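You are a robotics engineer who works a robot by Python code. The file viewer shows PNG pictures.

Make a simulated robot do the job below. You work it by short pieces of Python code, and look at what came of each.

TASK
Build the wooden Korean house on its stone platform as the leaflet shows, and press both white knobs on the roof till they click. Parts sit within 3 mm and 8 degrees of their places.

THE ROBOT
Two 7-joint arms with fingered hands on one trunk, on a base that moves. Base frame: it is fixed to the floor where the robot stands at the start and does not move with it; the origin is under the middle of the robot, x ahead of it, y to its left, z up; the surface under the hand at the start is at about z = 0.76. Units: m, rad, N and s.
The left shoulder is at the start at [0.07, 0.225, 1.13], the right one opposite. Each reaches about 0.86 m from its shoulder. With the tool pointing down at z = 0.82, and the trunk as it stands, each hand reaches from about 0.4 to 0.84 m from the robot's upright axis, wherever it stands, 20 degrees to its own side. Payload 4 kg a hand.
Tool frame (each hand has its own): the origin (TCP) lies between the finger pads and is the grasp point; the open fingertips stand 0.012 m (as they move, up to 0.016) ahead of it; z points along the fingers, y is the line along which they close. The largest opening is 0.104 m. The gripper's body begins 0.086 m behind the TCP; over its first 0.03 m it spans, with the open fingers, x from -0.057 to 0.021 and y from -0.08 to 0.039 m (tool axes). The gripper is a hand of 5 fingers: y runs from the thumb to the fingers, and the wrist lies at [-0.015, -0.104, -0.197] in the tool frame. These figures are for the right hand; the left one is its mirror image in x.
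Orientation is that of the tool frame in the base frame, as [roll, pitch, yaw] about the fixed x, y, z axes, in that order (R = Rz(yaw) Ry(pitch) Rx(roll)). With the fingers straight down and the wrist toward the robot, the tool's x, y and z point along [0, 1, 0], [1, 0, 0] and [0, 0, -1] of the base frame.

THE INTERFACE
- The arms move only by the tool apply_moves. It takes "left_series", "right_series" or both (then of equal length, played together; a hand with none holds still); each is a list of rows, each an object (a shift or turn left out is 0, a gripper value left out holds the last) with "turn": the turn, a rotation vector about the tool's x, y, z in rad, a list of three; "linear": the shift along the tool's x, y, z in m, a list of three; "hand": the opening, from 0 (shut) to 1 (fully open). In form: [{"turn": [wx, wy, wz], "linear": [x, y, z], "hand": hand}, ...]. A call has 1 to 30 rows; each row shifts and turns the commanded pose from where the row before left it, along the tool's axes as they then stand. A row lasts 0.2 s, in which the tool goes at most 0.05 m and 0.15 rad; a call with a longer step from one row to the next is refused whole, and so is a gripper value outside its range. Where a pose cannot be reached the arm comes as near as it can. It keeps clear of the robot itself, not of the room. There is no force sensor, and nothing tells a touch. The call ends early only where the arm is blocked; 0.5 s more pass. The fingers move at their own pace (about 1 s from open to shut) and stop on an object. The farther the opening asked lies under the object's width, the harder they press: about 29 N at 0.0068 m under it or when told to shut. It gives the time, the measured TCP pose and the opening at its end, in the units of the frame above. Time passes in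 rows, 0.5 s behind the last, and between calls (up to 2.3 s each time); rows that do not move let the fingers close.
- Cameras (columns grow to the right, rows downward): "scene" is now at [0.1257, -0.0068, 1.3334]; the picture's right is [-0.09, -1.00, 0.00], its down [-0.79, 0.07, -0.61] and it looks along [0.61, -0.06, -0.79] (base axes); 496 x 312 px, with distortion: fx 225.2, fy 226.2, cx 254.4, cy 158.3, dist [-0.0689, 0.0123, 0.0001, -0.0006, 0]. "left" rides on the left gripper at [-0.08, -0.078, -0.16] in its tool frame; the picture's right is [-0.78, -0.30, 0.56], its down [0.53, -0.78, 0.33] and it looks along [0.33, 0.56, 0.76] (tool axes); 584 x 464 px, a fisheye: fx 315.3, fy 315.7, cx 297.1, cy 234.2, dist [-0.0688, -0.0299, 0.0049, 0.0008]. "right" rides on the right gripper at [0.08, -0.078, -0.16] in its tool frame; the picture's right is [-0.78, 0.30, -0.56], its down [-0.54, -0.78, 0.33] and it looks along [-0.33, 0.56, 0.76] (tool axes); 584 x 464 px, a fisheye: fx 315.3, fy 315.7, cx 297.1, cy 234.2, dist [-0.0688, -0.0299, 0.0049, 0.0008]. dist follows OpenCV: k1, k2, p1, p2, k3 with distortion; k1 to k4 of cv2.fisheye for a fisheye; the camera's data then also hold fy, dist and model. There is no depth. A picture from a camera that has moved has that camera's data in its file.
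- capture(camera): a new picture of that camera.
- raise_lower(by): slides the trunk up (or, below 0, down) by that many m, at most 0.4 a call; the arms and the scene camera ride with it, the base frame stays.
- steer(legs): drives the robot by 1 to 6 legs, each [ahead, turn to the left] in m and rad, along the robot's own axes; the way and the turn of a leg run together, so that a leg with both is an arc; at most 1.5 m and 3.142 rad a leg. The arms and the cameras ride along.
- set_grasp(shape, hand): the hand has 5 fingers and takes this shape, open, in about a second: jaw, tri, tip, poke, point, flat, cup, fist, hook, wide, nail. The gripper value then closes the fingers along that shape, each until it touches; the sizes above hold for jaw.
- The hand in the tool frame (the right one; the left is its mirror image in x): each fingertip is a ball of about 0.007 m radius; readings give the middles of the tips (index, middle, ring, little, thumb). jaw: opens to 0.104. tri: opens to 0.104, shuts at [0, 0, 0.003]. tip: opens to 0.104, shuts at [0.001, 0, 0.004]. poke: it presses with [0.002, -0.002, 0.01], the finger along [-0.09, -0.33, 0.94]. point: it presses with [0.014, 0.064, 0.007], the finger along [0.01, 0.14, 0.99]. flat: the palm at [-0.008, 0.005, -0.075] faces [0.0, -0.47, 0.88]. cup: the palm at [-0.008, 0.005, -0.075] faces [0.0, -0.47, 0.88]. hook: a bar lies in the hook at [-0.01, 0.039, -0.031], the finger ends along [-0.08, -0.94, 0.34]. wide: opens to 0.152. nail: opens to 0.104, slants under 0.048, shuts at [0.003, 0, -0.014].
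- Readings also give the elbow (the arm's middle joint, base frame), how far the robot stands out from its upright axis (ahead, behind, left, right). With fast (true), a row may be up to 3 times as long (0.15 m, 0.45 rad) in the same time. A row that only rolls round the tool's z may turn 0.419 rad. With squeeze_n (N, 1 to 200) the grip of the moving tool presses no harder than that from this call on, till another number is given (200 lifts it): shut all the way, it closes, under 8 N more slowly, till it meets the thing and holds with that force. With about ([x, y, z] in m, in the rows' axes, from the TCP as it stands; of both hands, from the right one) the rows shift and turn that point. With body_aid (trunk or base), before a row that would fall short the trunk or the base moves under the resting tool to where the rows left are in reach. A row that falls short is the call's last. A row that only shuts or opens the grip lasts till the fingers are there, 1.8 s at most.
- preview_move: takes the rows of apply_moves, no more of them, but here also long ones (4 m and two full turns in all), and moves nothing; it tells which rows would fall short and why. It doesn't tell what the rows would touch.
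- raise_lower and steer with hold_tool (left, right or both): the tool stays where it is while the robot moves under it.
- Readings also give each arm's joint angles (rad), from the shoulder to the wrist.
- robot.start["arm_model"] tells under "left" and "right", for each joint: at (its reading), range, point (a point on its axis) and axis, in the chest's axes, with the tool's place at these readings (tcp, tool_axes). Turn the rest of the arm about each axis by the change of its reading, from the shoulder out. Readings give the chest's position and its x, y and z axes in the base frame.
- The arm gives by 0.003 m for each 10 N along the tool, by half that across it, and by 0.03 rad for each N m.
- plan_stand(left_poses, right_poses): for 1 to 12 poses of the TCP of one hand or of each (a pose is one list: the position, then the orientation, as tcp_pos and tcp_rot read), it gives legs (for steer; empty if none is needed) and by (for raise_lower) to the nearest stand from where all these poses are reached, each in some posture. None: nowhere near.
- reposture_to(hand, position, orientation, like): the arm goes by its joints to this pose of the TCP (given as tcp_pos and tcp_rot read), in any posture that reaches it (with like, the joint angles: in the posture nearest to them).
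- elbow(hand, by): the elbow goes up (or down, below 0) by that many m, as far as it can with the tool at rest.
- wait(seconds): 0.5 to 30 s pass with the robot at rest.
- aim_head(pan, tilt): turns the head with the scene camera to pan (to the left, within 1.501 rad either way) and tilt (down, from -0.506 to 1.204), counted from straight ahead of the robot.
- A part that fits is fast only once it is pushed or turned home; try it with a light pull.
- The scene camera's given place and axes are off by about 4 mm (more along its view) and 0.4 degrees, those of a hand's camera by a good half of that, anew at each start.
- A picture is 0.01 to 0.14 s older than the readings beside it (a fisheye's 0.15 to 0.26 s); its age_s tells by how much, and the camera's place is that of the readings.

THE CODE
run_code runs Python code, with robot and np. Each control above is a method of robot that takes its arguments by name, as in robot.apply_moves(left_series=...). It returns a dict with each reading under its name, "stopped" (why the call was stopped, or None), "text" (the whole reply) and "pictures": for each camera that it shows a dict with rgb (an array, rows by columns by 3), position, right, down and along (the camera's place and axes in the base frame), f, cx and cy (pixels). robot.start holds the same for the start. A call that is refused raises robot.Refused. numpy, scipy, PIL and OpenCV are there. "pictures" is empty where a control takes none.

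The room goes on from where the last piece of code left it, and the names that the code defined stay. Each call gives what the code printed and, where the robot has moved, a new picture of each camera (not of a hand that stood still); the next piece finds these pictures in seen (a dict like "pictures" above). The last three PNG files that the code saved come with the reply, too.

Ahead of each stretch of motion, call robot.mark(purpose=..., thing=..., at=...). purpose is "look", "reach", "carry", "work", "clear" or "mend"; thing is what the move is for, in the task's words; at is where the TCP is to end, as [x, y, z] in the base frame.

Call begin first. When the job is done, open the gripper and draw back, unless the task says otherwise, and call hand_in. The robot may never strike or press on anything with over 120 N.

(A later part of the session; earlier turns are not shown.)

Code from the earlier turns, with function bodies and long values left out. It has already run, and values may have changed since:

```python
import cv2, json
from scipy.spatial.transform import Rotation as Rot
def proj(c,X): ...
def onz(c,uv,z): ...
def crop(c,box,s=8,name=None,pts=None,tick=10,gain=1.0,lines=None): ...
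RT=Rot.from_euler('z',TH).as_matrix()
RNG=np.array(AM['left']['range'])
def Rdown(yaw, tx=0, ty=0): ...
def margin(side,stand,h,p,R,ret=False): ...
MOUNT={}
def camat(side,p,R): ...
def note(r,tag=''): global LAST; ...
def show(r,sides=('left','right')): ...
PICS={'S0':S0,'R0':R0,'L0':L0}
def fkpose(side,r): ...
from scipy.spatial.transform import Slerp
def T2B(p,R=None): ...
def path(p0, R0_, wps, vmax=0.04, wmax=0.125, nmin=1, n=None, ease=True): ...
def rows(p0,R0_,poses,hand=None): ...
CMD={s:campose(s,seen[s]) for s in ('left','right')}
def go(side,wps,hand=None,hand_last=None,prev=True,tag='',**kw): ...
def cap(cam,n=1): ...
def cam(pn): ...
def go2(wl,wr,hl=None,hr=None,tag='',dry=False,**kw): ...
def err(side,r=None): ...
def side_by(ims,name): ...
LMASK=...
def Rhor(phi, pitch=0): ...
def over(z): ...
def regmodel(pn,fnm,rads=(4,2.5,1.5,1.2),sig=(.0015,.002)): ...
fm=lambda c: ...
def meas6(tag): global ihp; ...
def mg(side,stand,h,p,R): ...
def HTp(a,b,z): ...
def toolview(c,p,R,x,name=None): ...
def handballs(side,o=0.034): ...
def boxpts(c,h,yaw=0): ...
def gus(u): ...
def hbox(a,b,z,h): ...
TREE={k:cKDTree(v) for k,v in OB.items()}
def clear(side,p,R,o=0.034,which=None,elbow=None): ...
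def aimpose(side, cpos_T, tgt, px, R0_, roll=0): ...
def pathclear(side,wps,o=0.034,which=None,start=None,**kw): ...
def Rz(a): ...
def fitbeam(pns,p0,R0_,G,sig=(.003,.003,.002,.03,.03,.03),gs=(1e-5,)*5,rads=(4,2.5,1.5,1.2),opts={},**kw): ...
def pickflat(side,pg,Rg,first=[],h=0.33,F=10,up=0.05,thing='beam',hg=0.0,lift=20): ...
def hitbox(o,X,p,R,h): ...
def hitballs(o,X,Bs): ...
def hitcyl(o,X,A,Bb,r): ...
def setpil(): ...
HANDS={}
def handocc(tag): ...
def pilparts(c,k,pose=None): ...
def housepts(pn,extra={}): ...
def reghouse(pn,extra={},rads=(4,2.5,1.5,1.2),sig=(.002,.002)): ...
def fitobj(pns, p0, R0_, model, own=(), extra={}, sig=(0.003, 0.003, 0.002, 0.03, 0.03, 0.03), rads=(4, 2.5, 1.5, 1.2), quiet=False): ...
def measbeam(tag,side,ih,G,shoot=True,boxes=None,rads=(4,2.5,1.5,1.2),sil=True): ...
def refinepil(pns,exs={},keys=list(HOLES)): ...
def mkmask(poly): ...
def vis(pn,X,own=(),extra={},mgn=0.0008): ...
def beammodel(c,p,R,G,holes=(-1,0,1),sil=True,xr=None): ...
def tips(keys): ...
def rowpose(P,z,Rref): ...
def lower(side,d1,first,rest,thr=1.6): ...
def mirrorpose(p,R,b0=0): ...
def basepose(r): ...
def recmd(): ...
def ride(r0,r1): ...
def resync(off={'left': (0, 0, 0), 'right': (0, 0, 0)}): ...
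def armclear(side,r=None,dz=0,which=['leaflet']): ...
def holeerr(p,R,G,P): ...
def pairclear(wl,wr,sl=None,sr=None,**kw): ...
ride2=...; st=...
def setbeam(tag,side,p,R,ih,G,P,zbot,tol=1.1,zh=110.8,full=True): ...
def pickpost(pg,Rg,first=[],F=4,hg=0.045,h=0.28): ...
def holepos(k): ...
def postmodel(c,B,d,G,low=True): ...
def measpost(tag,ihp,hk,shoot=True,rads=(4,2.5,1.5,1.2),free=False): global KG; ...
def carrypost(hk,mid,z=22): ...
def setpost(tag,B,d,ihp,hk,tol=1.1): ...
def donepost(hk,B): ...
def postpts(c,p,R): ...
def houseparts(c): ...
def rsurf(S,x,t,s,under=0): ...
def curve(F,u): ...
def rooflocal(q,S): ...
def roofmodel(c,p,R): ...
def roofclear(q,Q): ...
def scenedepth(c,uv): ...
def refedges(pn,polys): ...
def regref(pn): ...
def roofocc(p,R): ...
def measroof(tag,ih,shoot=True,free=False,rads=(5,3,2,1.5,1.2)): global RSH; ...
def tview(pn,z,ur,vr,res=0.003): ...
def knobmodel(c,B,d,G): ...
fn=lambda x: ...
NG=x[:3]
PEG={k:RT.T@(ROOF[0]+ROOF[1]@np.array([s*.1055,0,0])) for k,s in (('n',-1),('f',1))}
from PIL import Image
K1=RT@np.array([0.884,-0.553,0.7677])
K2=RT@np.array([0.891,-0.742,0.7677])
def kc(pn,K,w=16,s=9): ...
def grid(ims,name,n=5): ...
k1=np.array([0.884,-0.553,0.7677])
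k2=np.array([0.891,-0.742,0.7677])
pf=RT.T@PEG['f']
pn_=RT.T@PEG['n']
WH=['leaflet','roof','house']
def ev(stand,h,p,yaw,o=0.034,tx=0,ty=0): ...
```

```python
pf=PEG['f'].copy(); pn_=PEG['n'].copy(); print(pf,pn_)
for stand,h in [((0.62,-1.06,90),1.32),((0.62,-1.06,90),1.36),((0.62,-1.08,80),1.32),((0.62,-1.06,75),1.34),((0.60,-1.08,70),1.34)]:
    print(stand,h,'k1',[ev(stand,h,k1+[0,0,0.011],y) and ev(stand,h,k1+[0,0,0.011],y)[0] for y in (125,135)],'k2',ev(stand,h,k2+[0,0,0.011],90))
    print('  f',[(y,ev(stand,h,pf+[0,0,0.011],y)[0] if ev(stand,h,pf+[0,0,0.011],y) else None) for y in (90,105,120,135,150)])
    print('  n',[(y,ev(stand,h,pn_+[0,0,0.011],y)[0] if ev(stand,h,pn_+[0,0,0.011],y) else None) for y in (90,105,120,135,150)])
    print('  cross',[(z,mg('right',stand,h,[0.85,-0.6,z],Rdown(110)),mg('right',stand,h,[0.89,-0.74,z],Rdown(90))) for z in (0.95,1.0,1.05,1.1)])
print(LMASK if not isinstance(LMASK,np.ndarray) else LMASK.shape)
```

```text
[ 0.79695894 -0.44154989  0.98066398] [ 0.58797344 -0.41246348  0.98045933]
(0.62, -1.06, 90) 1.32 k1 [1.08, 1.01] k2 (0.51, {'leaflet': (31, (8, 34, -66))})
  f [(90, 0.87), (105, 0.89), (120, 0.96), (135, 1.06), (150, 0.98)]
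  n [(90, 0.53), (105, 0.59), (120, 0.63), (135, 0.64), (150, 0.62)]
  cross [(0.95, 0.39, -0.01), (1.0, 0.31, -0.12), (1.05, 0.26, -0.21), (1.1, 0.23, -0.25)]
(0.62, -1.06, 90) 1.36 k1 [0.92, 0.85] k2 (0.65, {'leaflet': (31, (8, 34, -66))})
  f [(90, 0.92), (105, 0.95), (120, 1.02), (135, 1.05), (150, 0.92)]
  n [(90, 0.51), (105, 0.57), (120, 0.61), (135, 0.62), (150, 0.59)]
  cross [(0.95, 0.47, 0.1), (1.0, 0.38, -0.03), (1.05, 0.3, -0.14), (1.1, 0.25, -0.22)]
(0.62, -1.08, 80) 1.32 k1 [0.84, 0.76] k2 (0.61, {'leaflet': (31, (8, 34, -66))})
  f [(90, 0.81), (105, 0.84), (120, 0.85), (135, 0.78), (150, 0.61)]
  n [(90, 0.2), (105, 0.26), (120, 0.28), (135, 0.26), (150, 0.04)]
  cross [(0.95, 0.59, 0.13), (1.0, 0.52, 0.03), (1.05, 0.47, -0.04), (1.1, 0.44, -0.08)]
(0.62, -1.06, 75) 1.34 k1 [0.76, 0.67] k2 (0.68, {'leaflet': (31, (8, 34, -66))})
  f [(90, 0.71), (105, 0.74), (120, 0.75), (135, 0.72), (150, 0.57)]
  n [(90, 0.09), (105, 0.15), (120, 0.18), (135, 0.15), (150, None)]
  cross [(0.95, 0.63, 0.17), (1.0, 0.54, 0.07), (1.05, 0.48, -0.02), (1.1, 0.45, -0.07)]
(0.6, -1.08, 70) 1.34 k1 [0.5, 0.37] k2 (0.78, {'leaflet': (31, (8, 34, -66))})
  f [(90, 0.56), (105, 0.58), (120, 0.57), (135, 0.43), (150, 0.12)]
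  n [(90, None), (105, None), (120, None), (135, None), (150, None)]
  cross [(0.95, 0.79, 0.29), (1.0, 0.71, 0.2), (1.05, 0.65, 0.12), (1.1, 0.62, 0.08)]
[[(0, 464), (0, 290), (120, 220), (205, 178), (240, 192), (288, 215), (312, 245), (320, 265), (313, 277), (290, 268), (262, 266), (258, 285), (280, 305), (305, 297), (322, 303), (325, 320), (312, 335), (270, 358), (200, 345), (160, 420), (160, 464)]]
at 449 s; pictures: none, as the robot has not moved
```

```python
SC=(0.62,-1.06,90); HCZ=1.36
lm=np.zeros((464,584),np.uint8); cv2.fillPoly(lm,[np.array(LMASK[0],np.int32)],1); ld=cv2.distanceTransform(1-lm,cv2.DIST_L2,3)
rng=np.random.default_rng(1); res=[]
import time; t0=time.time()
tg=[RT@(p+[0,0,z]) for p in (pf,pn_) for z in (-0.03,0,0.05)]
hbR=handballs('right',0.018)
RB=np.vstack([np.c_[pn_+[0,0,dz]+hbR[:,:3]@Rdown(y).T,hbR[:,3]] for dz in (0.01,0.06) for y in (105,125)])
hbL=handballs('left',0.013)
while time.time()-t0<50:
    cp=np.array([rng.uniform(.33,.47),rng.uniform(-.52,-.30),rng.uniform(1.02,1.14)])
    px=(rng.uniform(300,470),rng.uniform(90,260))
    p,R=aimpose('left',cp,RT@((pf+pn_)/2+[0,0,0.005]),px,RT@Rdown(rng.uniform(0,90)),rng.uniform(-50,50))
    c=camat('left',p,R); uv=proj(c,np.array(tg))
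    if uv.min()<25 or uv[:,0].max()>560 or uv[:,1].max()>440 or np.hypot(*(uv-[297,234]).T).max()>230: continue
    if ld[uv[:,1].astype(int),uv[:,0].astype(int)].min()<22: continue
    pT,RT_=RT.T@p,RT.T@R
    cl=clear('left',pT,RT_,0.013,WH)
    if cl and min(v[0] for v in cl.values())<30: continue
    P=pT+hbL[:,:3]@RT_.T; dR=(np.linalg.norm(P[:,None]-RB[None,:,:3],axis=2)-hbL[:,3][:,None]-RB[None,:,3]).min()
    if dR<0.04: continue
    m=margin('left',SC,HCZ,pT,RT_,True)
    if m==-1 or m[0]<0.25: continue
    cl=clear('left',pT,RT_,0.013,WH,elbow=m[2])
    if cl and min(v[0] for v in cl.values())<30: continue
    res.append((m[0],cp,pT,RT_,m[1],m[2],cl,dR,(P[:,2]-hbL[:,3]).min(),uv[[1,4]]))
print(len(res))
res.sort(key=lambda r:-(min(r[0],0.5)+3*r[1][0]-2*abs(r[1][2]-1.05)-1.5*abs(r[1][1]+0.39)))
for r in res[:14]: print(round(r[0],2),'cam',np.round(r[1],3),'tcp',np.round(r[2],3),'z',np.round(r[3][:,2],2),'y',np.round(r[3][:,1],2),'q',np.round(r[4],2),'elb',np.round(r[5],2),r[6],round(r[7],3),'low',round(r[8],3),r[9].round().tolist())
```

```text
85
0.57 cam [ 0.396 -0.493  1.116] tcp [ 0.496 -0.421  0.962] z [ 0.79 -0.15 -0.6 ] y [0.25 0.96 0.09] q [ 0.58  0.2  -0.07  0.92  1.33 -1.12 -0.36] elb [ 0.33 -0.8   1.1 ] {'roof': (44, (-8, 14, 4))} 0.054 low 0.942 [[496.0, 207.0], [394.0, 228.0]]
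0.63 cam [ 0.402 -0.52   1.118] tcp [ 0.481 -0.435  0.958] z [ 0.55 -0.16 -0.82] y [0.54 0.82 0.2 ] q [ 0.61  0.25 -0.16  0.98  1.26 -1.21 -0.65] elb [ 0.32 -0.79  1.11] {'roof': (54, (-8, 14, 4))} 0.065 low 0.946 [[457.0, 109.0], [361.0, 170.0]]
0.57 cam [ 0.371 -0.518  1.074] tcp [ 0.471 -0.355  1.023] z [ 0.4   0.5  -0.77] y [0.84 0.14 0.53] q [ 0.7   0.17  0.02  0.92  1.34 -1.19 -1.77] elb [ 0.34 -0.76  1.13] {} 0.057 low 1.007 [[416.0, 68.0], [414.0, 162.0]]
0.5 cam [ 0.37  -0.515  1.077] tcp [ 0.478 -0.444  0.928] z [ 0.82 -0.14 -0.55] y [0.24 0.97 0.1 ] q [ 0.54  0.11  0.22  0.85  1.19 -1.24 -0.52] elb [ 0.36 -0.81  1.09] {} 0.089 low 0.905 [[496.0, 187.0], [405.0, 180.0]]
0.48 cam [ 0.365 -0.497  1.082] tcp [ 0.477 -0.336  1.058] z [ 0.45  0.58 -0.68] y [0.83 0.   0.55] q [ 0.79  0.1   0.19  0.83  1.27 -1.3  -1.97] elb [ 0.36 -0.74  1.14] {} 0.057 low 1.041 [[435.0, 75.0], [454.0, 163.0]]
0.54 cam [ 0.375 -0.505  1.106] tcp [ 0.501 -0.442  0.968] z [ 0.87 -0.18 -0.46] y [0.25 0.96 0.1 ] q [ 0.54  0.17  0.03  0.89  1.42 -1.21 -0.39] elb [ 0.34 -0.81  1.09] {'roof': (41, (-8, 14, 4))} 0.054 low 0.938 [[461.0, 224.0], [364.0, 227.0]]
0.52 cam [ 0.384 -0.514  1.115] tcp [ 0.469 -0.403  0.976] z [ 0.55 -0.02 -0.83] y [0.58 0.73 0.36] q [ 0.68  0.14  0.11  0.87  1.13 -1.28 -0.95] elb [ 0.35 -0.77  1.12] {} 0.068 low 0.962 [[467.0, 120.0], [393.0, 191.0]]
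0.49 cam [ 0.386 -0.501  1.123] tcp [ 0.481 -0.488  0.95 ] z [ 0.59 -0.49 -0.64] y [ 0.58  0.81 -0.08] q [ 0.66  0.22 -0.08  0.84  1.19 -1.5  -0.44] elb [ 0.33 -0.78  1.12] {'roof': (48, (-8, 14, 4))} 0.082 low 0.932 [[417.0, 95.0], [316.0, 127.0]]
0.5 cam [ 0.382 -0.48   1.137] tcp [ 0.466 -0.453  0.961] z [ 0.63 -0.39 -0.67] y [ 0.45  0.89 -0.1 ] q [ 0.68  0.15  0.11  0.85  0.98 -1.48 -0.37] elb [ 0.34 -0.77  1.12] {} 0.088 low 0.943 [[469.0, 129.0], [376.0, 160.0]]
0.43 cam [ 0.39  -0.512  1.09 ] tcp [ 0.479 -0.376  0.979] z [ 0.41  0.18 -0.89] y [0.78 0.44 0.44] q [ 0.77  0.04  0.29  0.78  0.93 -1.34 -1.45] elb [ 0.38 -0.75  1.14] {} 0.05 low 0.963 [[422.0, 73.0], [383.0, 167.0]]
0.43 cam [ 0.395 -0.494  1.117] tcp [ 0.488 -0.35   1.02 ] z [ 0.31  0.31 -0.9 ] y [0.89 0.24 0.39] q [ 0.86  0.04  0.19  0.78  0.92 -1.35 -1.6 ] elb [ 0.38 -0.73  1.16] {} 0.042 low 1.005 [[405.0, 66.0], [410.0, 174.0]]
0.43 cam [ 0.392 -0.512  1.1  ] tcp [ 0.491 -0.432  0.949] z [ 0.64 -0.19 -0.74] y [0.53 0.81 0.25] q [ 0.68  0.05  0.3   0.78  0.98 -1.4  -0.85] elb [ 0.37 -0.77  1.12] {'leaflet': (54, 'arm'), 'roof': (44, (-8, 14, 4))} 0.06 low 0.937 [[451.0, 131.0], [358.0, 178.0]]
0.63 cam [ 0.38  -0.49   1.131] tcp [ 0.481 -0.526  0.966] z [ 0.68 -0.6  -0.42] y [ 0.47  0.8  -0.37] q [ 0.67  0.5  -0.66  0.98  1.76 -1.32  0.02] elb [ 0.25 -0.79  1.14] {'leaflet': (44, (0, -14, 3)), 'roof': (53, (-8, 14, 4))} 0.105 low 0.932 [[426.0, 104.0], [322.0, 100.0]]
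0.43 cam [ 0.387 -0.519  1.089] tcp [ 0.485 -0.472  0.924] z [ 0.61 -0.35 -0.71] y [0.58 0.81 0.09] q [ 0.65  0.06  0.3   0.78  0.89 -1.5  -0.76] elb [ 0.37 -0.77  1.11] {'leaflet': (52, 'arm'), 'roof': (44, (-8, 14, 4))} 0.079 low 0.91 [[424.0, 93.0], [324.0, 123.0]]
at 449 s; pictures: none, as the robot has not moved
```

```python
def evobs(cp,R):
    p=RT@cp-R@MOUNT['left'][0]; c=camat('left',p,R); uv=proj(c,np.array(tg))
    if uv.min()<25: return None
    rad=np.hypot(*(uv-[297,234]).T).max()
    if rad>230: return None
    dm=ld[uv[:,1].astype(int),uv[:,0].astype(int)].min()
    if dm<22: return None
    pT,RT_=RT.T@p,RT.T@R
    P=pT+hbL[:,:3]@RT_.T; dR=(np.linalg.norm(P[:,None]-RB[None,:,:3],axis=2)-hbL[:,3][:,None]-RB[None,:,3]).min(); low=(P[:,2]-hbL[:,3]).min()
    m=margin('left',SC,HCZ,pT,RT_,True)
    if m==-1: return None
    cl=clear('left',pT,RT_,0.013,WH,elbow=m[2]); cm=min([v[0] for v in cl.values()]+[60])
    sc=min(m[0],0.5)*1.5+3*cp[0]-3*abs(cp[2]-1.06)-1.0*abs(cp[1]+0.39)+min(dR-0.065,0)*25+min(cm-45,0)*0.02-max(rad-170,0)*0.004+min(low-0.99,0)*4
    return sc,m[0],cp,pT,RT_,m[1],m[2],cl,dR,low,uv[[1,4]]
best=[]
for r in (res[2],res[3],res[6]):
    b=evobs(r[1],RT@r[3])
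    for i in range(350):
        e=evobs(b[2]+rng.normal(0,0.006,3),Rot.from_rotvec(rng.normal(0,0.04,3)).as_matrix()@RT@b[4])
        if e and e[0]>b[0]: b=e
    best.append(b); r=b[1:]; print(round(b[0],2),round(r[0],2),'cam',np.round(r[1],3),'tcp',np.round(r[2],3),'z',np.round(r[3][:,2],2),'y',np.round(r[3][:,1],2),'q',np.round(r[4],2),'elb',np.round(r[5],2),r[6],round(r[7],3),'low',round(r[8],3),r[9].round().tolist())
print(RNG)
```

```text
1.64 0.63 cam [ 0.351 -0.546  1.06 ] tcp [ 0.466 -0.395  1.006] z [ 0.46  0.44 -0.77] y [0.83 0.09 0.55] q [ 0.63  0.25 -0.06  0.98  1.48 -1.25 -1.77] elb [ 0.32 -0.79  1.11] {} 0.065 low 0.99 [[386.0, 98.0], [367.0, 187.0]]
1.56 0.75 cam [ 0.368 -0.589  1.088] tcp [ 0.486 -0.451  1.011] z [ 0.87  0.16 -0.46] y [0.19 0.76 0.62] q [ 0.37  0.35 -0.2   1.14  2.05 -0.93 -1.01] elb [ 0.29 -0.86  1.08] {} 0.071 low 0.988 [[461.0, 256.0], [355.0, 284.0]]
1.49 0.74 cam [ 0.373 -0.548  1.133] tcp [ 0.482 -0.447  1.003] z [ 0.68 -0.08 -0.73] y [0.53 0.74 0.41] q [ 0.56  0.35 -0.22  1.09  1.6  -1.17 -0.77] elb [ 0.29 -0.81  1.11] {} 0.069 low 0.988 [[432.0, 170.0], [343.0, 231.0]]
[[-1.15192  2.96706]
 [-0.40143  2.56563]
 [-2.56563  2.56563]
 [ 0.03491  2.51327]
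 [-2.86234  2.86234]
 [-2.00713  2.00713]
 [-3.00197  3.00197]]
at 449 s; pictures: none, as the robot has not moved
```

```python
OBL=(best[0][3],best[0][4]); QOB=best[0][5]
for dz in (0,0.02,0.04,0.06,0.08,0.11): print(dz,armclear('right',dz=dz,which=WH),armclear('left',dz=dz,which=WH))
def b2T(stand,a,l,z,Rb): 
    Z=Rz(stand[2]); return np.array([stand[0],stand[1],0])+Z@np.array([a,l,z]),Z@Rb
RbL=Rz(-90)@OBL[1]
for a,l,z in [(0.48,0.22,1.15),(0.5,0.2,1.15),(0.52,0.2,1.15),(0.5,0.26,1.15)]:
    p,R=b2T(st,a,l,z,RbL); m=margin('left',st,1.36,p,R,True); print('L',a,l,np.round(p,3),m if m==-1 else (round(m[0],2),np.round(m[1],2),np.round(m[2],2)))
for a,l,z in [(0.5,-0.26,1.1),(0.5,-0.2,1.1),(0.52,-0.24,1.1)]:
  for yaw,tx in [(45,0),(45,20),(25,20),(35,30)]:
    p,R=b2T(st,a,l,z,Rdown(yaw,tx)); m=margin('right',st,1.36,p,R,True); print('R',a,l,yaw,tx,np.round(p,3),m if m==-1 else (round(m[0],2),np.round(m[1],2),np.round(m[2],2)))
R=RT.T@CMD['right'][1]; print(np.round(Rz(-st[2])@R,2))
```

```text
0 {'leaflet': (44, (-46, 31, -82)), 'roof': (32, (8, 39, -33))} {'roof': (24, (9, 26, 4))}
0.02 {'leaflet': (46, (-46, 31, -82)), 'roof': (30, (8, 39, -33))} {'roof': (42, (9, 26, 4))}
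0.04 {'leaflet': (49, (-46, 31, -82)), 'roof': (32, (8, 28, -8))} {}
0.06 {'leaflet': (51, (-46, 31, -82)), 'roof': (33, (8, 22, 4))} {}
0.08 {'leaflet': (54, (-46, 31, -82)), 'roof': (38, (8, 22, 4))} {}
0.11 {'leaflet': (58, (-46, 31, -82)), 'roof': (56, (8, 22, 4))} {}
L 0.48 0.22 [ 0.643 -0.492  1.15 ] (np.float64(0.55), array([ 0.18,  0.49,  0.25,  1.97,  1.62, -1.44, -1.19]), array([ 0.42, -0.18,  1.08]))
L 0.5 0.2 [ 0.651 -0.519  1.15 ] (np.float64(0.58), array([ 0.24,  0.46,  0.18,  1.93,  1.56, -1.42, -1.17]), array([ 0.44, -0.2 ,  1.08]))
L 0.52 0.2 [ 0.668 -0.528  1.15 ] (np.float64(0.65), array([ 0.29,  0.54,  0.09,  1.86,  1.61, -1.32, -1.19]), array([ 0.46, -0.19,  1.1 ]))
L 0.5 0.26 [ 0.68  -0.466  1.15 ] (np.float64(0.69), array([ 0.19,  0.72,  0.15,  1.82,  1.83, -1.29, -1.3 ]), array([ 0.45, -0.13,  1.12]))
R 0.5 -0.26 45 0 [ 0.428 -0.921  1.1  ] (np.float64(0.56), array([ 1.59,  1.24, -1.79,  1.96,  1.55, -0.74, -0.09]), array([ 0.03, -1.01,  1.36]))
R 0.5 -0.26 45 20 [ 0.428 -0.921  1.1  ] (np.float64(0.51), array([ 1.54,  1.39, -1.91,  2.  ,  1.86, -0.28, -0.52]), array([-0.02, -1.  ,  1.35]))
R 0.5 -0.26 25 20 [ 0.428 -0.921  1.1  ] (np.float64(0.32), array([ 1.36,  1.41, -1.74,  2.19,  0.51, -0.45,  0.97]), array([-0.03, -1.  ,  1.34]))
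R 0.5 -0.26 35 30 [ 0.428 -0.921  1.1  ] (np.float64(0.41), array([ 1.29,  1.46, -1.77,  2.1 , -0.09, -0.09,  1.41]), array([-0.04, -0.99,  1.34]))
R 0.5 -0.2 45 0 [ 0.457 -0.869  1.1  ] (np.float64(0.5), array([ 1.66,  1.1 , -1.88,  2.01,  1.39, -0.71,  0.19]), array([ 0.08, -1.01,  1.37]))
R 0.5 -0.2 45 20 [ 0.457 -0.869  1.1  ] (np.float64(0.43), array([ 1.64,  1.26, -2.03,  2.09,  1.13, -0.24,  0.28]), array([ 0.02, -1.01,  1.36]))
R 0.5 -0.2 25 20 [ 0.457 -0.869  1.1  ] (np.float64(0.26), array([ 1.75,  1.19, -2.2 ,  2.25,  0.21, -0.6 ,  1.43]), array([ 0.04, -1.01,  1.37]))
R 0.5 -0.2 35 30 [ 0.457 -0.869  1.1  ] (np.float64(0.33), array([ 1.5 ,  1.31, -2.01,  2.18, -0.24, -0.31,  1.62]), array([ 0.01, -1.01,  1.34]))
R 0.52 -0.24 45 0 [ 0.455 -0.914  1.1  ] (np.float64(0.61), array([ 1.53,  1.16, -1.72,  1.9 ,  1.52, -0.75, -0.04]), array([ 0.06, -1.01,  1.35]))
R 0.52 -0.24 45 20 [ 0.455 -0.914  1.1  ] (np.float64(0.55), array([ 1.45,  1.31, -1.79,  1.97,  1.71, -0.29, -0.34]), array([ 0.01, -1.01,  1.34]))
R 0.52 -0.24 25 20 [ 0.455 -0.914  1.1  ] (np.float64(0.36), array([ 1.65,  1.29, -2.05,  2.15,  0.39, -0.47,  1.17]), array([ 0.01, -1.01,  1.36]))
R 0.52 -0.24 35 30 [ 0.455 -0.914  1.1  ] (np.float64(0.44), array([ 1.26,  1.37, -1.71,  2.07,  0.09, -0.14,  1.25]), array([-0.02, -1.  ,  1.33]))
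[[-0.27  0.93  0.26]
 [ 0.9   0.15  0.4 ]
 [ 0.33  0.34 -0.88]]
at 449 s; pictures: none, as the robot has not moved
```

```python
robot.mark(purpose='clear',thing='roof',at=[float(v) for v in CMD['left'][0]+[0,0,0.11]])
r0=LAST; r1=note(robot.raise_lower(by=0.11))
for s in ('left','right'): CMD[s]=ride2(r0,r1,s); err(s)
show(r1)
TL=T2B(*b2T(st,0.50,0.24,1.15,RbL)); TR=T2B(*b2T(st,0.50,-0.26,1.10,Rdown(35,20)))
Rm=Slerp([0,1],Rot.from_matrix([CMD['right'][1],TR[1]]))
wr=[(T2B([0.47,-0.52,1.095]),Rm(0.2).as_matrix()),(T2B([0.46,-0.7,1.11]),Rm(0.6).as_matrix()),TR]; wl=[TL]
print(pathclear('right',wr,0.03,WH),pathclear('left',wl,0.04,WH))
go2(wl,wr,dry=True)
```

```text
left read-cmd mm [1.1 0.7 0.2] fk-cmd [ 0.7 -0.1 -0.7] rot mrad [ 1.5  4.5 -1. ] open 0.0388
right read-cmd mm [-0.5  0.9 -2.3] fk-cmd [ 0.2  1.5 -2. ] rot mrad [-2.1 -2.4  6.5] open 0.0309
left [0.8, -0.1558, 1.1217] T [ 0.694  -0.4273  1.1217] [3.133, 0.015, 0.22] 0.0388 q [0.63, 1.038, -0.443, 1.749, 1.649, -1.415, -0.764] elb [ 0.524 -0.105  1.23 ]
right [0.6195, -0.262, 0.9865] T [ 0.4877 -0.4632  0.9865] [2.766, -0.331, 1.726] 0.0309 q [0.857, 0.04, -1.915, 1.948, -0.274, -1.538, 1.957] elb [ 0.287 -0.795  1.141]
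t 451.2 [0.2665, -0.3805, -0.145] [0.269, -0.382, 1.3611]
{'leaflet': (57, (0, -22, 3), 0.36)} {}
PREVIEW 15 every row is in reach
left fingertips at the last pose, as now bent (base frame): [[0.789, -0.241, 1.157], [0.806, -0.239, 1.163], [0.8, -0.178, 1.196], [0.808, -0.171, 1.204], [0.799, -0.196, 1.134]]
right fingertips at the last pose, as now bent (base frame): [[0.744, -0.69, 1.104], [0.752, -0.706, 1.104], [0.716, -0.743, 1.149], [0.717, -0.754, 1.155], [0.708, -0.719, 1.089]]
at 451 s; pictures: scene, right, left
```

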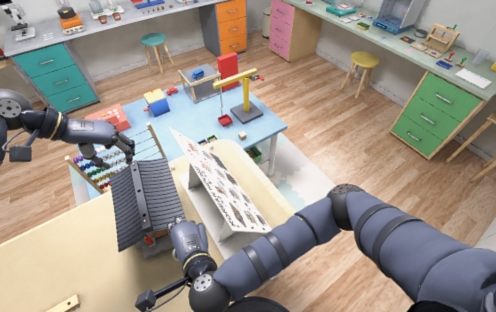

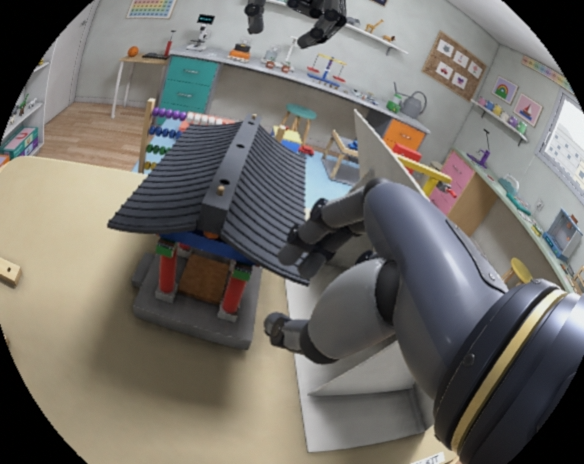

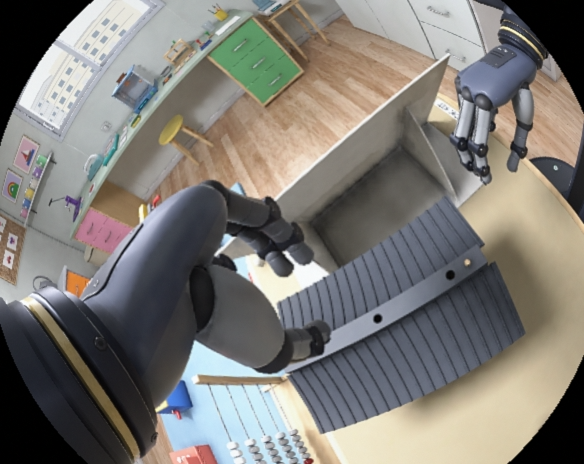

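```python
for k,s in zip('LRS',('left','right','scene')): PICS[k+'109']=cap(s)
HANDS['109']=LAST
side_by([tview('L109',0,(-2.0,1.4),(-3.2,0.2),0.005),tview('S109',0,(-2.0,1.4),(-3.2,0.2),0.005)],'a.png')
```

```text
at 451 s; pictures: a.png
```

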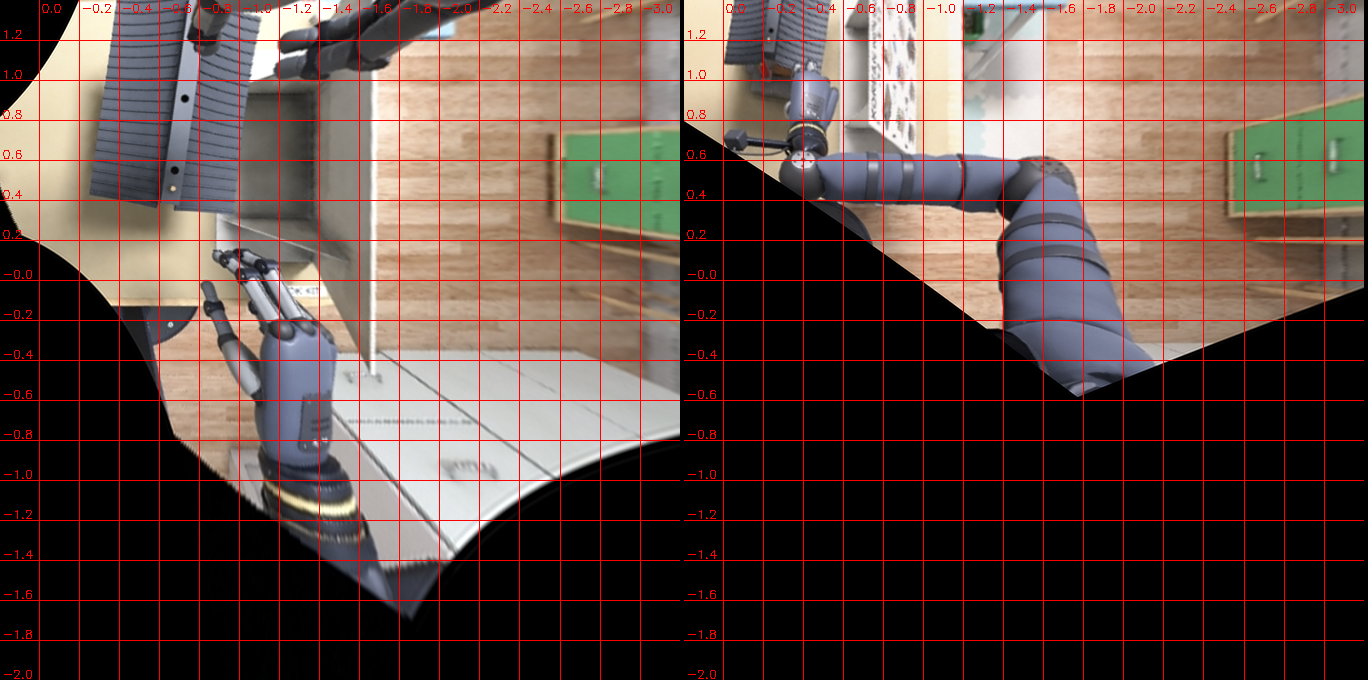

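```python
robot.mark(purpose='look',thing='floor on the way to the white knobs',at=[float(v) for v in CMD['right'][0]])
note(robot.aim_head(pan=-1.35,tilt=0.65)); PICS['S110']=cap('scene')
Image.fromarray(PICS['S110']['rgb']).resize((1488,936),Image.LANCZOS).save('b.png')
Image.fromarray(tview('S110',0,(-2.0,1.4),(-3.2,0.2),0.004)).save('a.png')
```

```text
at 453 s; pictures: scene, b.png, a.png
```

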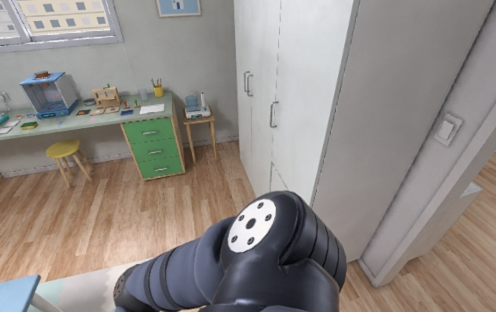

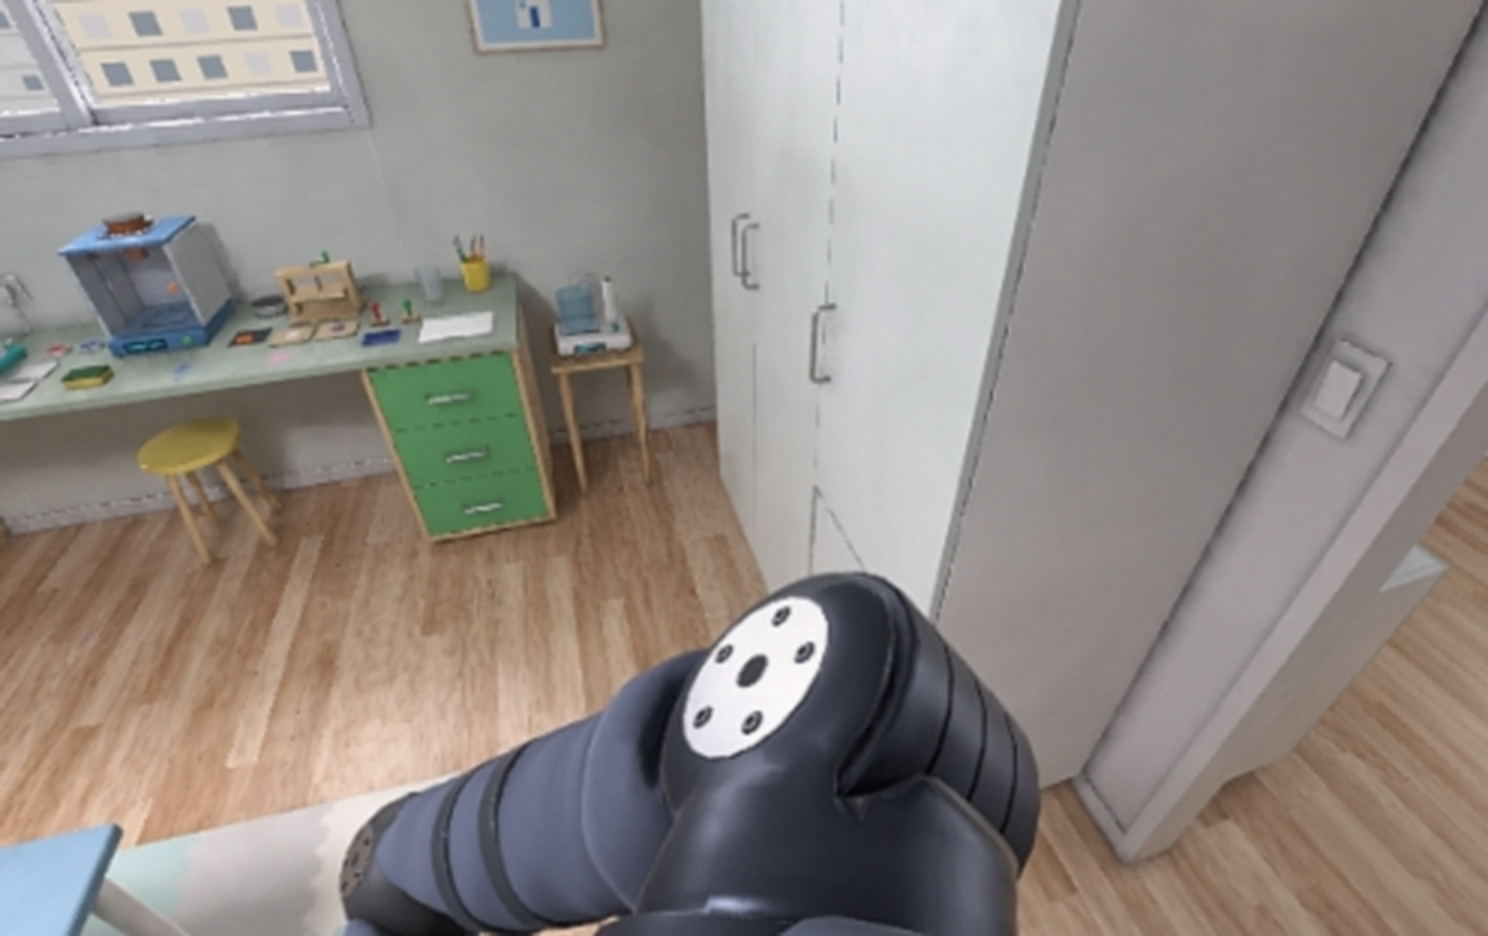

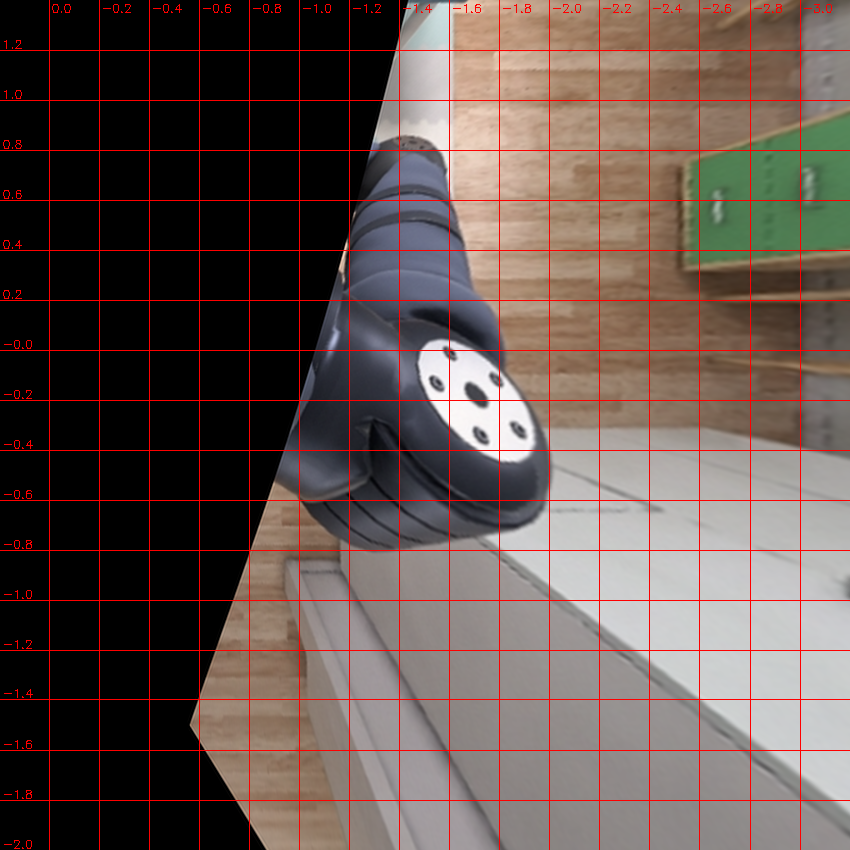

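```python
c=cam('S110')
print('wardrobe',[np.round(RT.T@onz(c,p,0),3) for p in [(240,157),(255,196),(358,258)]])
cl_=cam('L109')
def legsim(s,legs,ds=0.01):
    out=[]; x,y,h=s[0],s[1],np.radians(s[2])
    for a,t in legs:
        n=int(max(abs(a)/ds,abs(t)/0.02))+1
        for i in range(n):
            hm=h+t/n/2; x+=a/n*np.cos(hm); y+=a/n*np.sin(hm); h+=t/n; out.append((x,y,np.degrees(h)))
    return out
def bodyballs(r,s,dzr=0):
    Z=Rz(-s[2]); o=np.array([s[0],s[1],0]); B=[]
    for sd in ('left','right'):
        p,R=fkpose(sd,r); p=RT.T@p+[0,0,dzr if sd=='right' else 0]; R=RT.T@R; hb=handballs(sd,0.035); E=RT.T@np.array(r[sd+'_elbow'])
        W=p+R@np.array([0.015 if sd=='left' else -0.015,-.104,-.197]); S=o+Rz(s[2])@np.array([0.07,0.225 if sd=='left' else -0.225,r['chest position'][2]])
        P=np.vstack([p+hb[:,:3]@R.T,np.linspace(W,E,10),np.linspace(E,S,10)]); rr=np.r_[hb[:,3],np.linspace(.04,.06,10),np.linspace(.06,.085,10)]
        B.append(np.c_[(P-o)@Z.T,rr])
    return np.vstack(B)
def rectd(P,lo,hi): return np.linalg.norm(np.maximum(np.maximum(lo-P,P-hi),0),axis=-1)
def drivecheck(s,legs,BB):
    best={}
    col=np.array([[x,y] for x in (-0.26,-0.15,-0.05,0.05) for y in (-0.12,0.12)])
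    for q in legsim(s,legs):
        Z=Rz(q[2]); P=BB[:,:3]@Z.T+[q[0],q[1],0]; c2=np.array(q[:2]); C=col@Z[:2,:2].T+c2
        d={'ward_arm':(rectd(P[:,:2],np.array([-0.85,-2.6]),np.array([-0.305,-1.16]))-BB[:,3]).min(),'ward_base':rectd(c2,np.array([-0.85,-2.6]),np.array([-0.305,-1.16]))-0.27,
           'leg1':np.linalg.norm(c2-[0.385,-0.763])-0.295,'leg2':np.linalg.norm(c2-[0.86,-0.763])-0.295,'blue':0.98-c2[0]-0.27,'col_table':rectd(C,np.array([0.316,-0.867]),np.array([0.94,0.9])).min()}
        for k in ('leaflet','roof'): d[k]=(TREE[k].query(P)[0]-BB[:,3]).min()
        for k,v in d.items():
            if k not in best or v<best[k][0]: best[k]=(round(float(v),3),tuple(np.round(q,2).tolist()))
    return best,np.round(q,3)
BB=bodyballs(LAST,st,0.10); print(BB[:,0].max(),(BB[:,1]-BB[:,3]).min(),(BB[:,1]+BB[:,3]).max())
rd=np.radians
legs=[[-0.15,rd(-66)],[0.41,0],[0.37*rd(60),rd(60)],[0.28,0],[0.15*rd(125),rd(125)]]
print(drivecheck(st,legs,BB))
p,R=CMD['right']; pv=robot.preview_move(right_series=rows(p,R,path(p,R,[(p+[0,0,0.10],R)]))); print(pv['text'])
```

```text
wardrobe [array([-0.32 , -2.635,  0.   ]), array([-0.309, -1.993,  0.   ]), array([-0.865, -1.163,  0.   ])]
0.5485234031477683 -0.31000000000000005 0.5609825459307214
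({'ward_arm': (0.065, (0.01, -0.78, -88.12)), 'ward_base': (0.152, (0.06, -0.95, -60.95)), 'leg1': (0.077, (0.01, -0.75, -92.64)), 'leg2': (0.116, (0.64, -1.11, 90.09)), 'blue': (0.073, (0.64, -1.11, 87.82)), 'col_table': (0.099, (0.11, -0.45, -30.05)), 'leaflet': (0.051, (0.08, -0.42, -51.67)), 'roof': (0.129, (0.11, -0.45, -30.05))}, array([ 0.637, -1.108, 90.092]))
every row is in reach
right fingertips at the last pose, as now bent (base frame): [[0.641, -0.25, 1.094], [0.643, -0.267, 1.088], [0.599, -0.303, 1.125], [0.596, -0.316, 1.127], [0.598, -0.26, 1.076]]
at 453 s; pictures: scene
```

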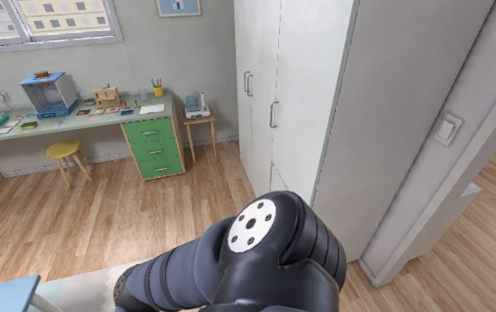

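```python
p,R=CMD['right']; robot.mark(purpose='clear',thing='roof',at=[float(v) for v in p+[0,0,0.10]])
r=go('right',[(p+[0,0,0.10],R)]); show(r); print(r['stands out']); err('right'); err('left')
BB=bodyballs(LAST,st); legs=[[-0.15,rd(-66)],[0.41,0],[0.37*rd(60),rd(60)],[0.265,0],[0.15*rd(125),rd(125)]]
print(drivecheck(st,legs,BB))
```

```text
left [0.7991, -0.1563, 1.1215] T [ 0.693  -0.4275  1.1215] [3.133, 0.015, 0.22] 0.0388 q [0.632, 1.038, -0.443, 1.749, 1.649, -1.417, -0.763] elb [ 0.524 -0.105  1.23 ]
right [0.6178, -0.2593, 1.0878] T [ 0.4871 -0.4601  1.0878] [2.766, -0.329, 1.726] 0.0309 q [0.958, -0.009, -1.738, 2.15, -0.101, -1.738, 1.808] elb [ 0.313 -0.791  1.167]
t 454.2 [0.2665, -0.3805, -0.145] [0.2688, -0.3822, 1.3608]
[0.559, 0.27, 0.582, 0.308]
right read-cmd mm [-1.2  4.  -1. ] fk-cmd [-1.2  2.3 -0.9] rot mrad [-4.1 -2.   6.5] open 0.0309
left read-cmd mm [ 0.   0.6 -0. ] fk-cmd [ 0.6 -0.1 -0.2] rot mrad [ 1.5  4.5 -1. ] open 0.0388
({'ward_arm': (0.069, (0.01, -0.76, -90.38)), 'ward_base': (0.152, (0.06, -0.95, -60.95)), 'leg1': (0.077, (0.01, -0.75, -92.64)), 'leg2': (0.115, (0.62, -1.1, 90.09)), 'blue': (0.086, (0.62, -1.1, 90.09)), 'col_table': (0.099, (0.11, -0.45, -30.05)), 'leaflet': (0.052, (0.08, -0.42, -52.8)), 'roof': (0.13, (0.11, -0.45, -30.05))}, array([ 0.624, -1.099, 90.092]))
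at 454 s; pictures: scene, right
```

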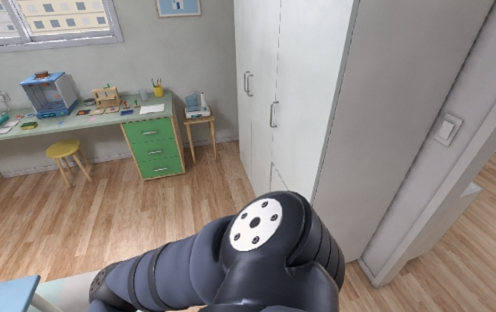

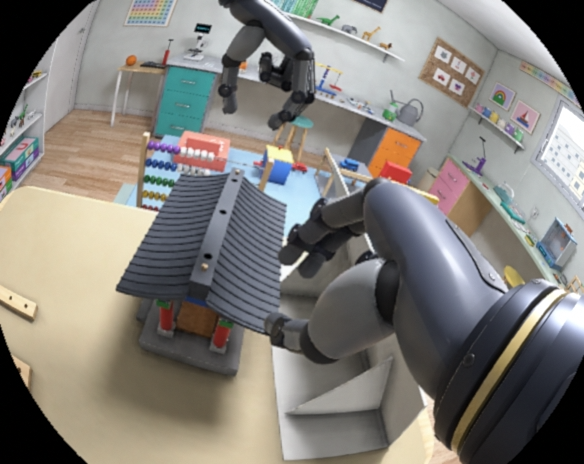

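```python
def standT(r): 
    x,y,h=r['robot x, y, heading']; q=RT.T@np.array([x,y,0]); return (q[0],q[1],np.degrees(h)-np.degrees(np.arctan2(RT[1,0],RT[0,0])))
def drive(legs,**kw):
    global st
    r0=LAST; r1=note(robot.steer(legs=[[float(a),float(t)] for a,t in legs],**kw))
    for s in ('left','right'): CMD[s]=ride2(r0,r1,s)
    st=standT(r1); print('stand',np.round(st,3),'t',r1['time'],r1['stopped']); err('left'); err('right'); return r1
robot.mark(purpose='reach',thing='white knob',at=[float(v) for v in RT@(k1+[0,0,0.011])])
note(robot.aim_head(pan=-0.3,tilt=0.9))
print('expect',legsim(st,[legs[0],[0.2,0]])[-1]); drive([legs[0],[0.2,0]])
```

```text
expect (np.float64(0.03222794540423857), np.float64(-0.526304058200514), np.float64(-94.90788802939713))
stand [ 3.5000e-02 -5.2500e-01 -9.4913e+01] t 461.0 None
left read-cmd mm [2.6 0.3 0.5] fk-cmd [ 1.6 -0.4 -0.2] rot mrad [ 2.8 -0.1  2. ] open 0.0388
right read-cmd mm [ 4.   3.1 -0.3] fk-cmd [ 2.9  2.6 -0.8] rot mrad [-1.5  2.3 10.1] open 0.0309
at 461 s; pictures: scene, right, left
```

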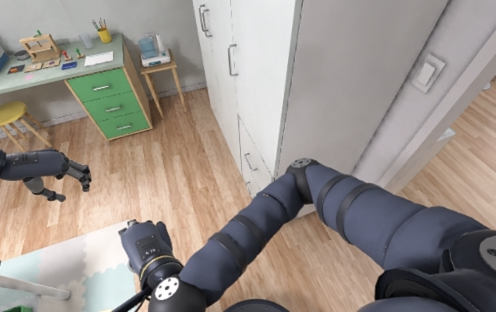

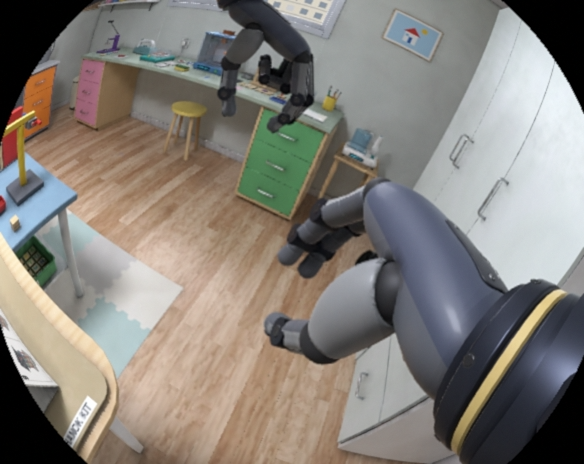

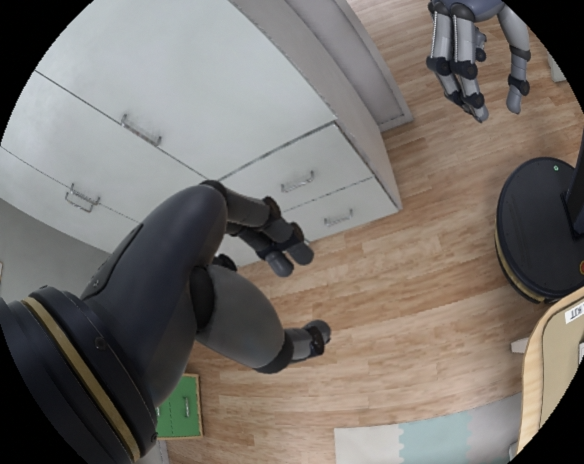

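```python
for k,s in zip('LRS',('left','right','scene')): PICS[k+'111']=cap(s)
print('corner L',np.round(RT.T@onz(cam('L111'),(402,210),0),3),'corner R',np.round(RT.T@onz(cam('R111'),(338,447),0),3))
print('leg R',np.round(RT.T@onz(cam('R111'),(140,450),0),3),'leg L',np.round(RT.T@onz(cam('L111'),(511,348),0),3),'blue leg',np.round(RT.T@onz(cam('R111'),(80,296),0),3))
side_by([tview('L111',0,(-0.9,1.3),(-1.9,-0.1),0.003),tview('R111',0,(-0.9,1.3),(-1.9,-0.1),0.003)],'a.png')
legs2=[[0.21,0],[0.37*rd(60),rd(60)],[0.265,0],[0.15*rd(125),rd(125)]]
print(drivecheck(st,legs2,bodyballs(LAST,st)))
```

```text
corner L [-0.352 -1.154  0.   ] corner R [-0.346 -1.158  0.   ]
leg R [ 0.376 -0.767  0.   ] leg L [ 0.388 -0.798  0.   ] blue leg [ 1.001 -1.218  0.   ]
({'ward_arm': (0.066, (0.02, -0.76, -90.38)), 'ward_base': (0.155, (0.07, -0.95, -59.82)), 'leg1': (0.074, (0.02, -0.73, -94.91)), 'leg2': (0.113, (0.63, -1.1, 90.09)), 'blue': (0.083, (0.63, -1.11, 86.68)), 'col_table': (0.128, (0.39, -1.22, -34.91)), 'leaflet': (0.078, (0.61, -1.17, 59.41)), 'roof': (0.187, (0.62, -1.15, 69.63))}, array([ 0.627, -1.098, 90.087]))
at 461 s; pictures: a.png
```

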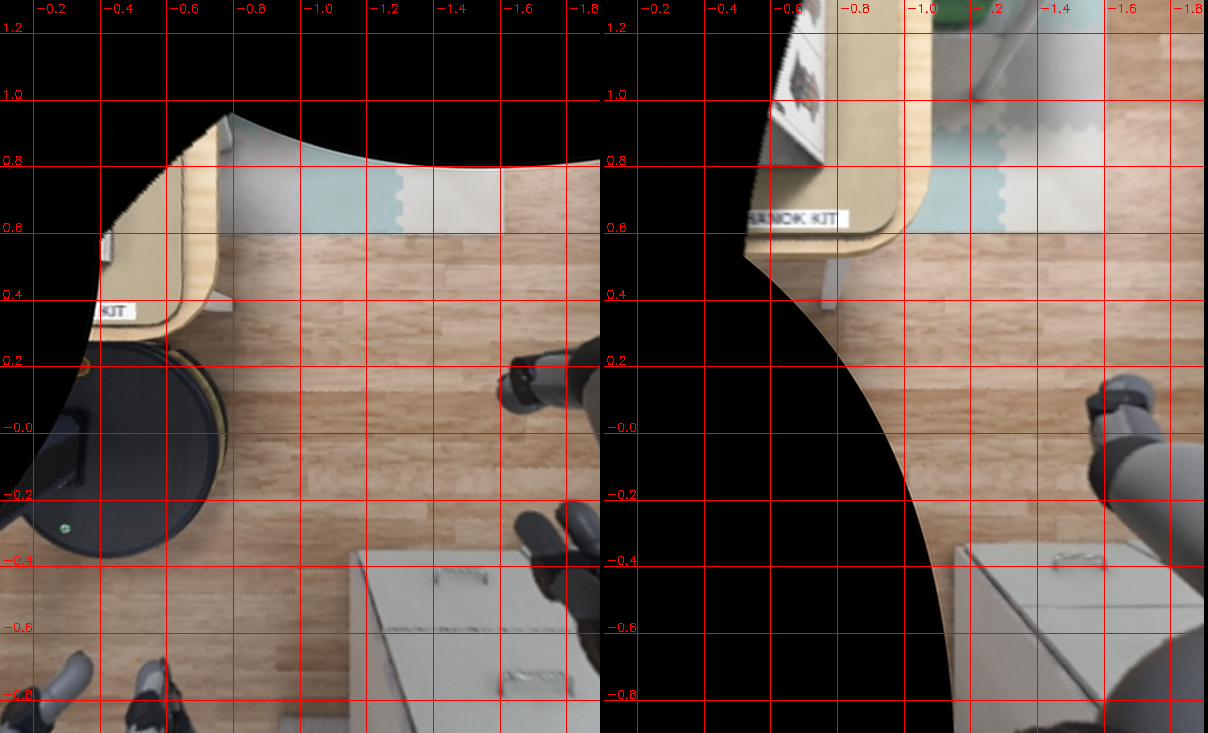

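```python
from scipy.optimize import fsolve
def mk(x): return [[0.22,0],[0.38*rd(60),rd(60)],[x[0],0],[x[1]*rd(90-st[2]-60),rd(90-st[2]-60)]]
x=fsolve(lambda x:np.array(legsim(st,mk(x),0.002)[-1][:2])-[0.625,-1.068],[0.2,0.18],epsfcn=1e-4); legs2=mk(x); print(x,drivecheck(st,legs2,bodyballs(LAST,st)))
b,_=drivecheck(st,legs2,bodyballs(LAST,st))
if min(v[0] for v in b.values())>0.05: drive(legs2)
```

```text
[0.21286109 0.17388927] ({'ward_arm': (0.061, (0.01, -0.77, -90.38)), 'ward_base': (0.147, (0.06, -0.96, -62.08)), 'leg1': (0.074, (0.02, -0.73, -94.91)), 'leg2': (0.09, (0.63, -1.07, 90.0)), 'blue': (0.085, (0.63, -1.07, 90.0)), 'col_table': (0.14, (0.03, -0.53, -94.91)), 'leaflet': (0.078, (0.59, -1.17, 53.66)), 'roof': (0.18, (0.61, -1.13, 68.42))}, array([ 0.625, -1.068, 90.   ]))
stand [ 0.627 -1.07  89.351] t 471.9 None
left read-cmd mm [17.7 -0.2 -0.6] fk-cmd [18.8 -0.9 -1. ] rot mrad [ 0.7 -0.9  5. ] open 0.0388
right read-cmd mm [18.5 -3.2 -1.2] fk-cmd [19.2 -4.5 -1.7] rot mrad [ 0.4 -1.5 11.6] open 0.0309
at 472 s; pictures: scene, right, left
```

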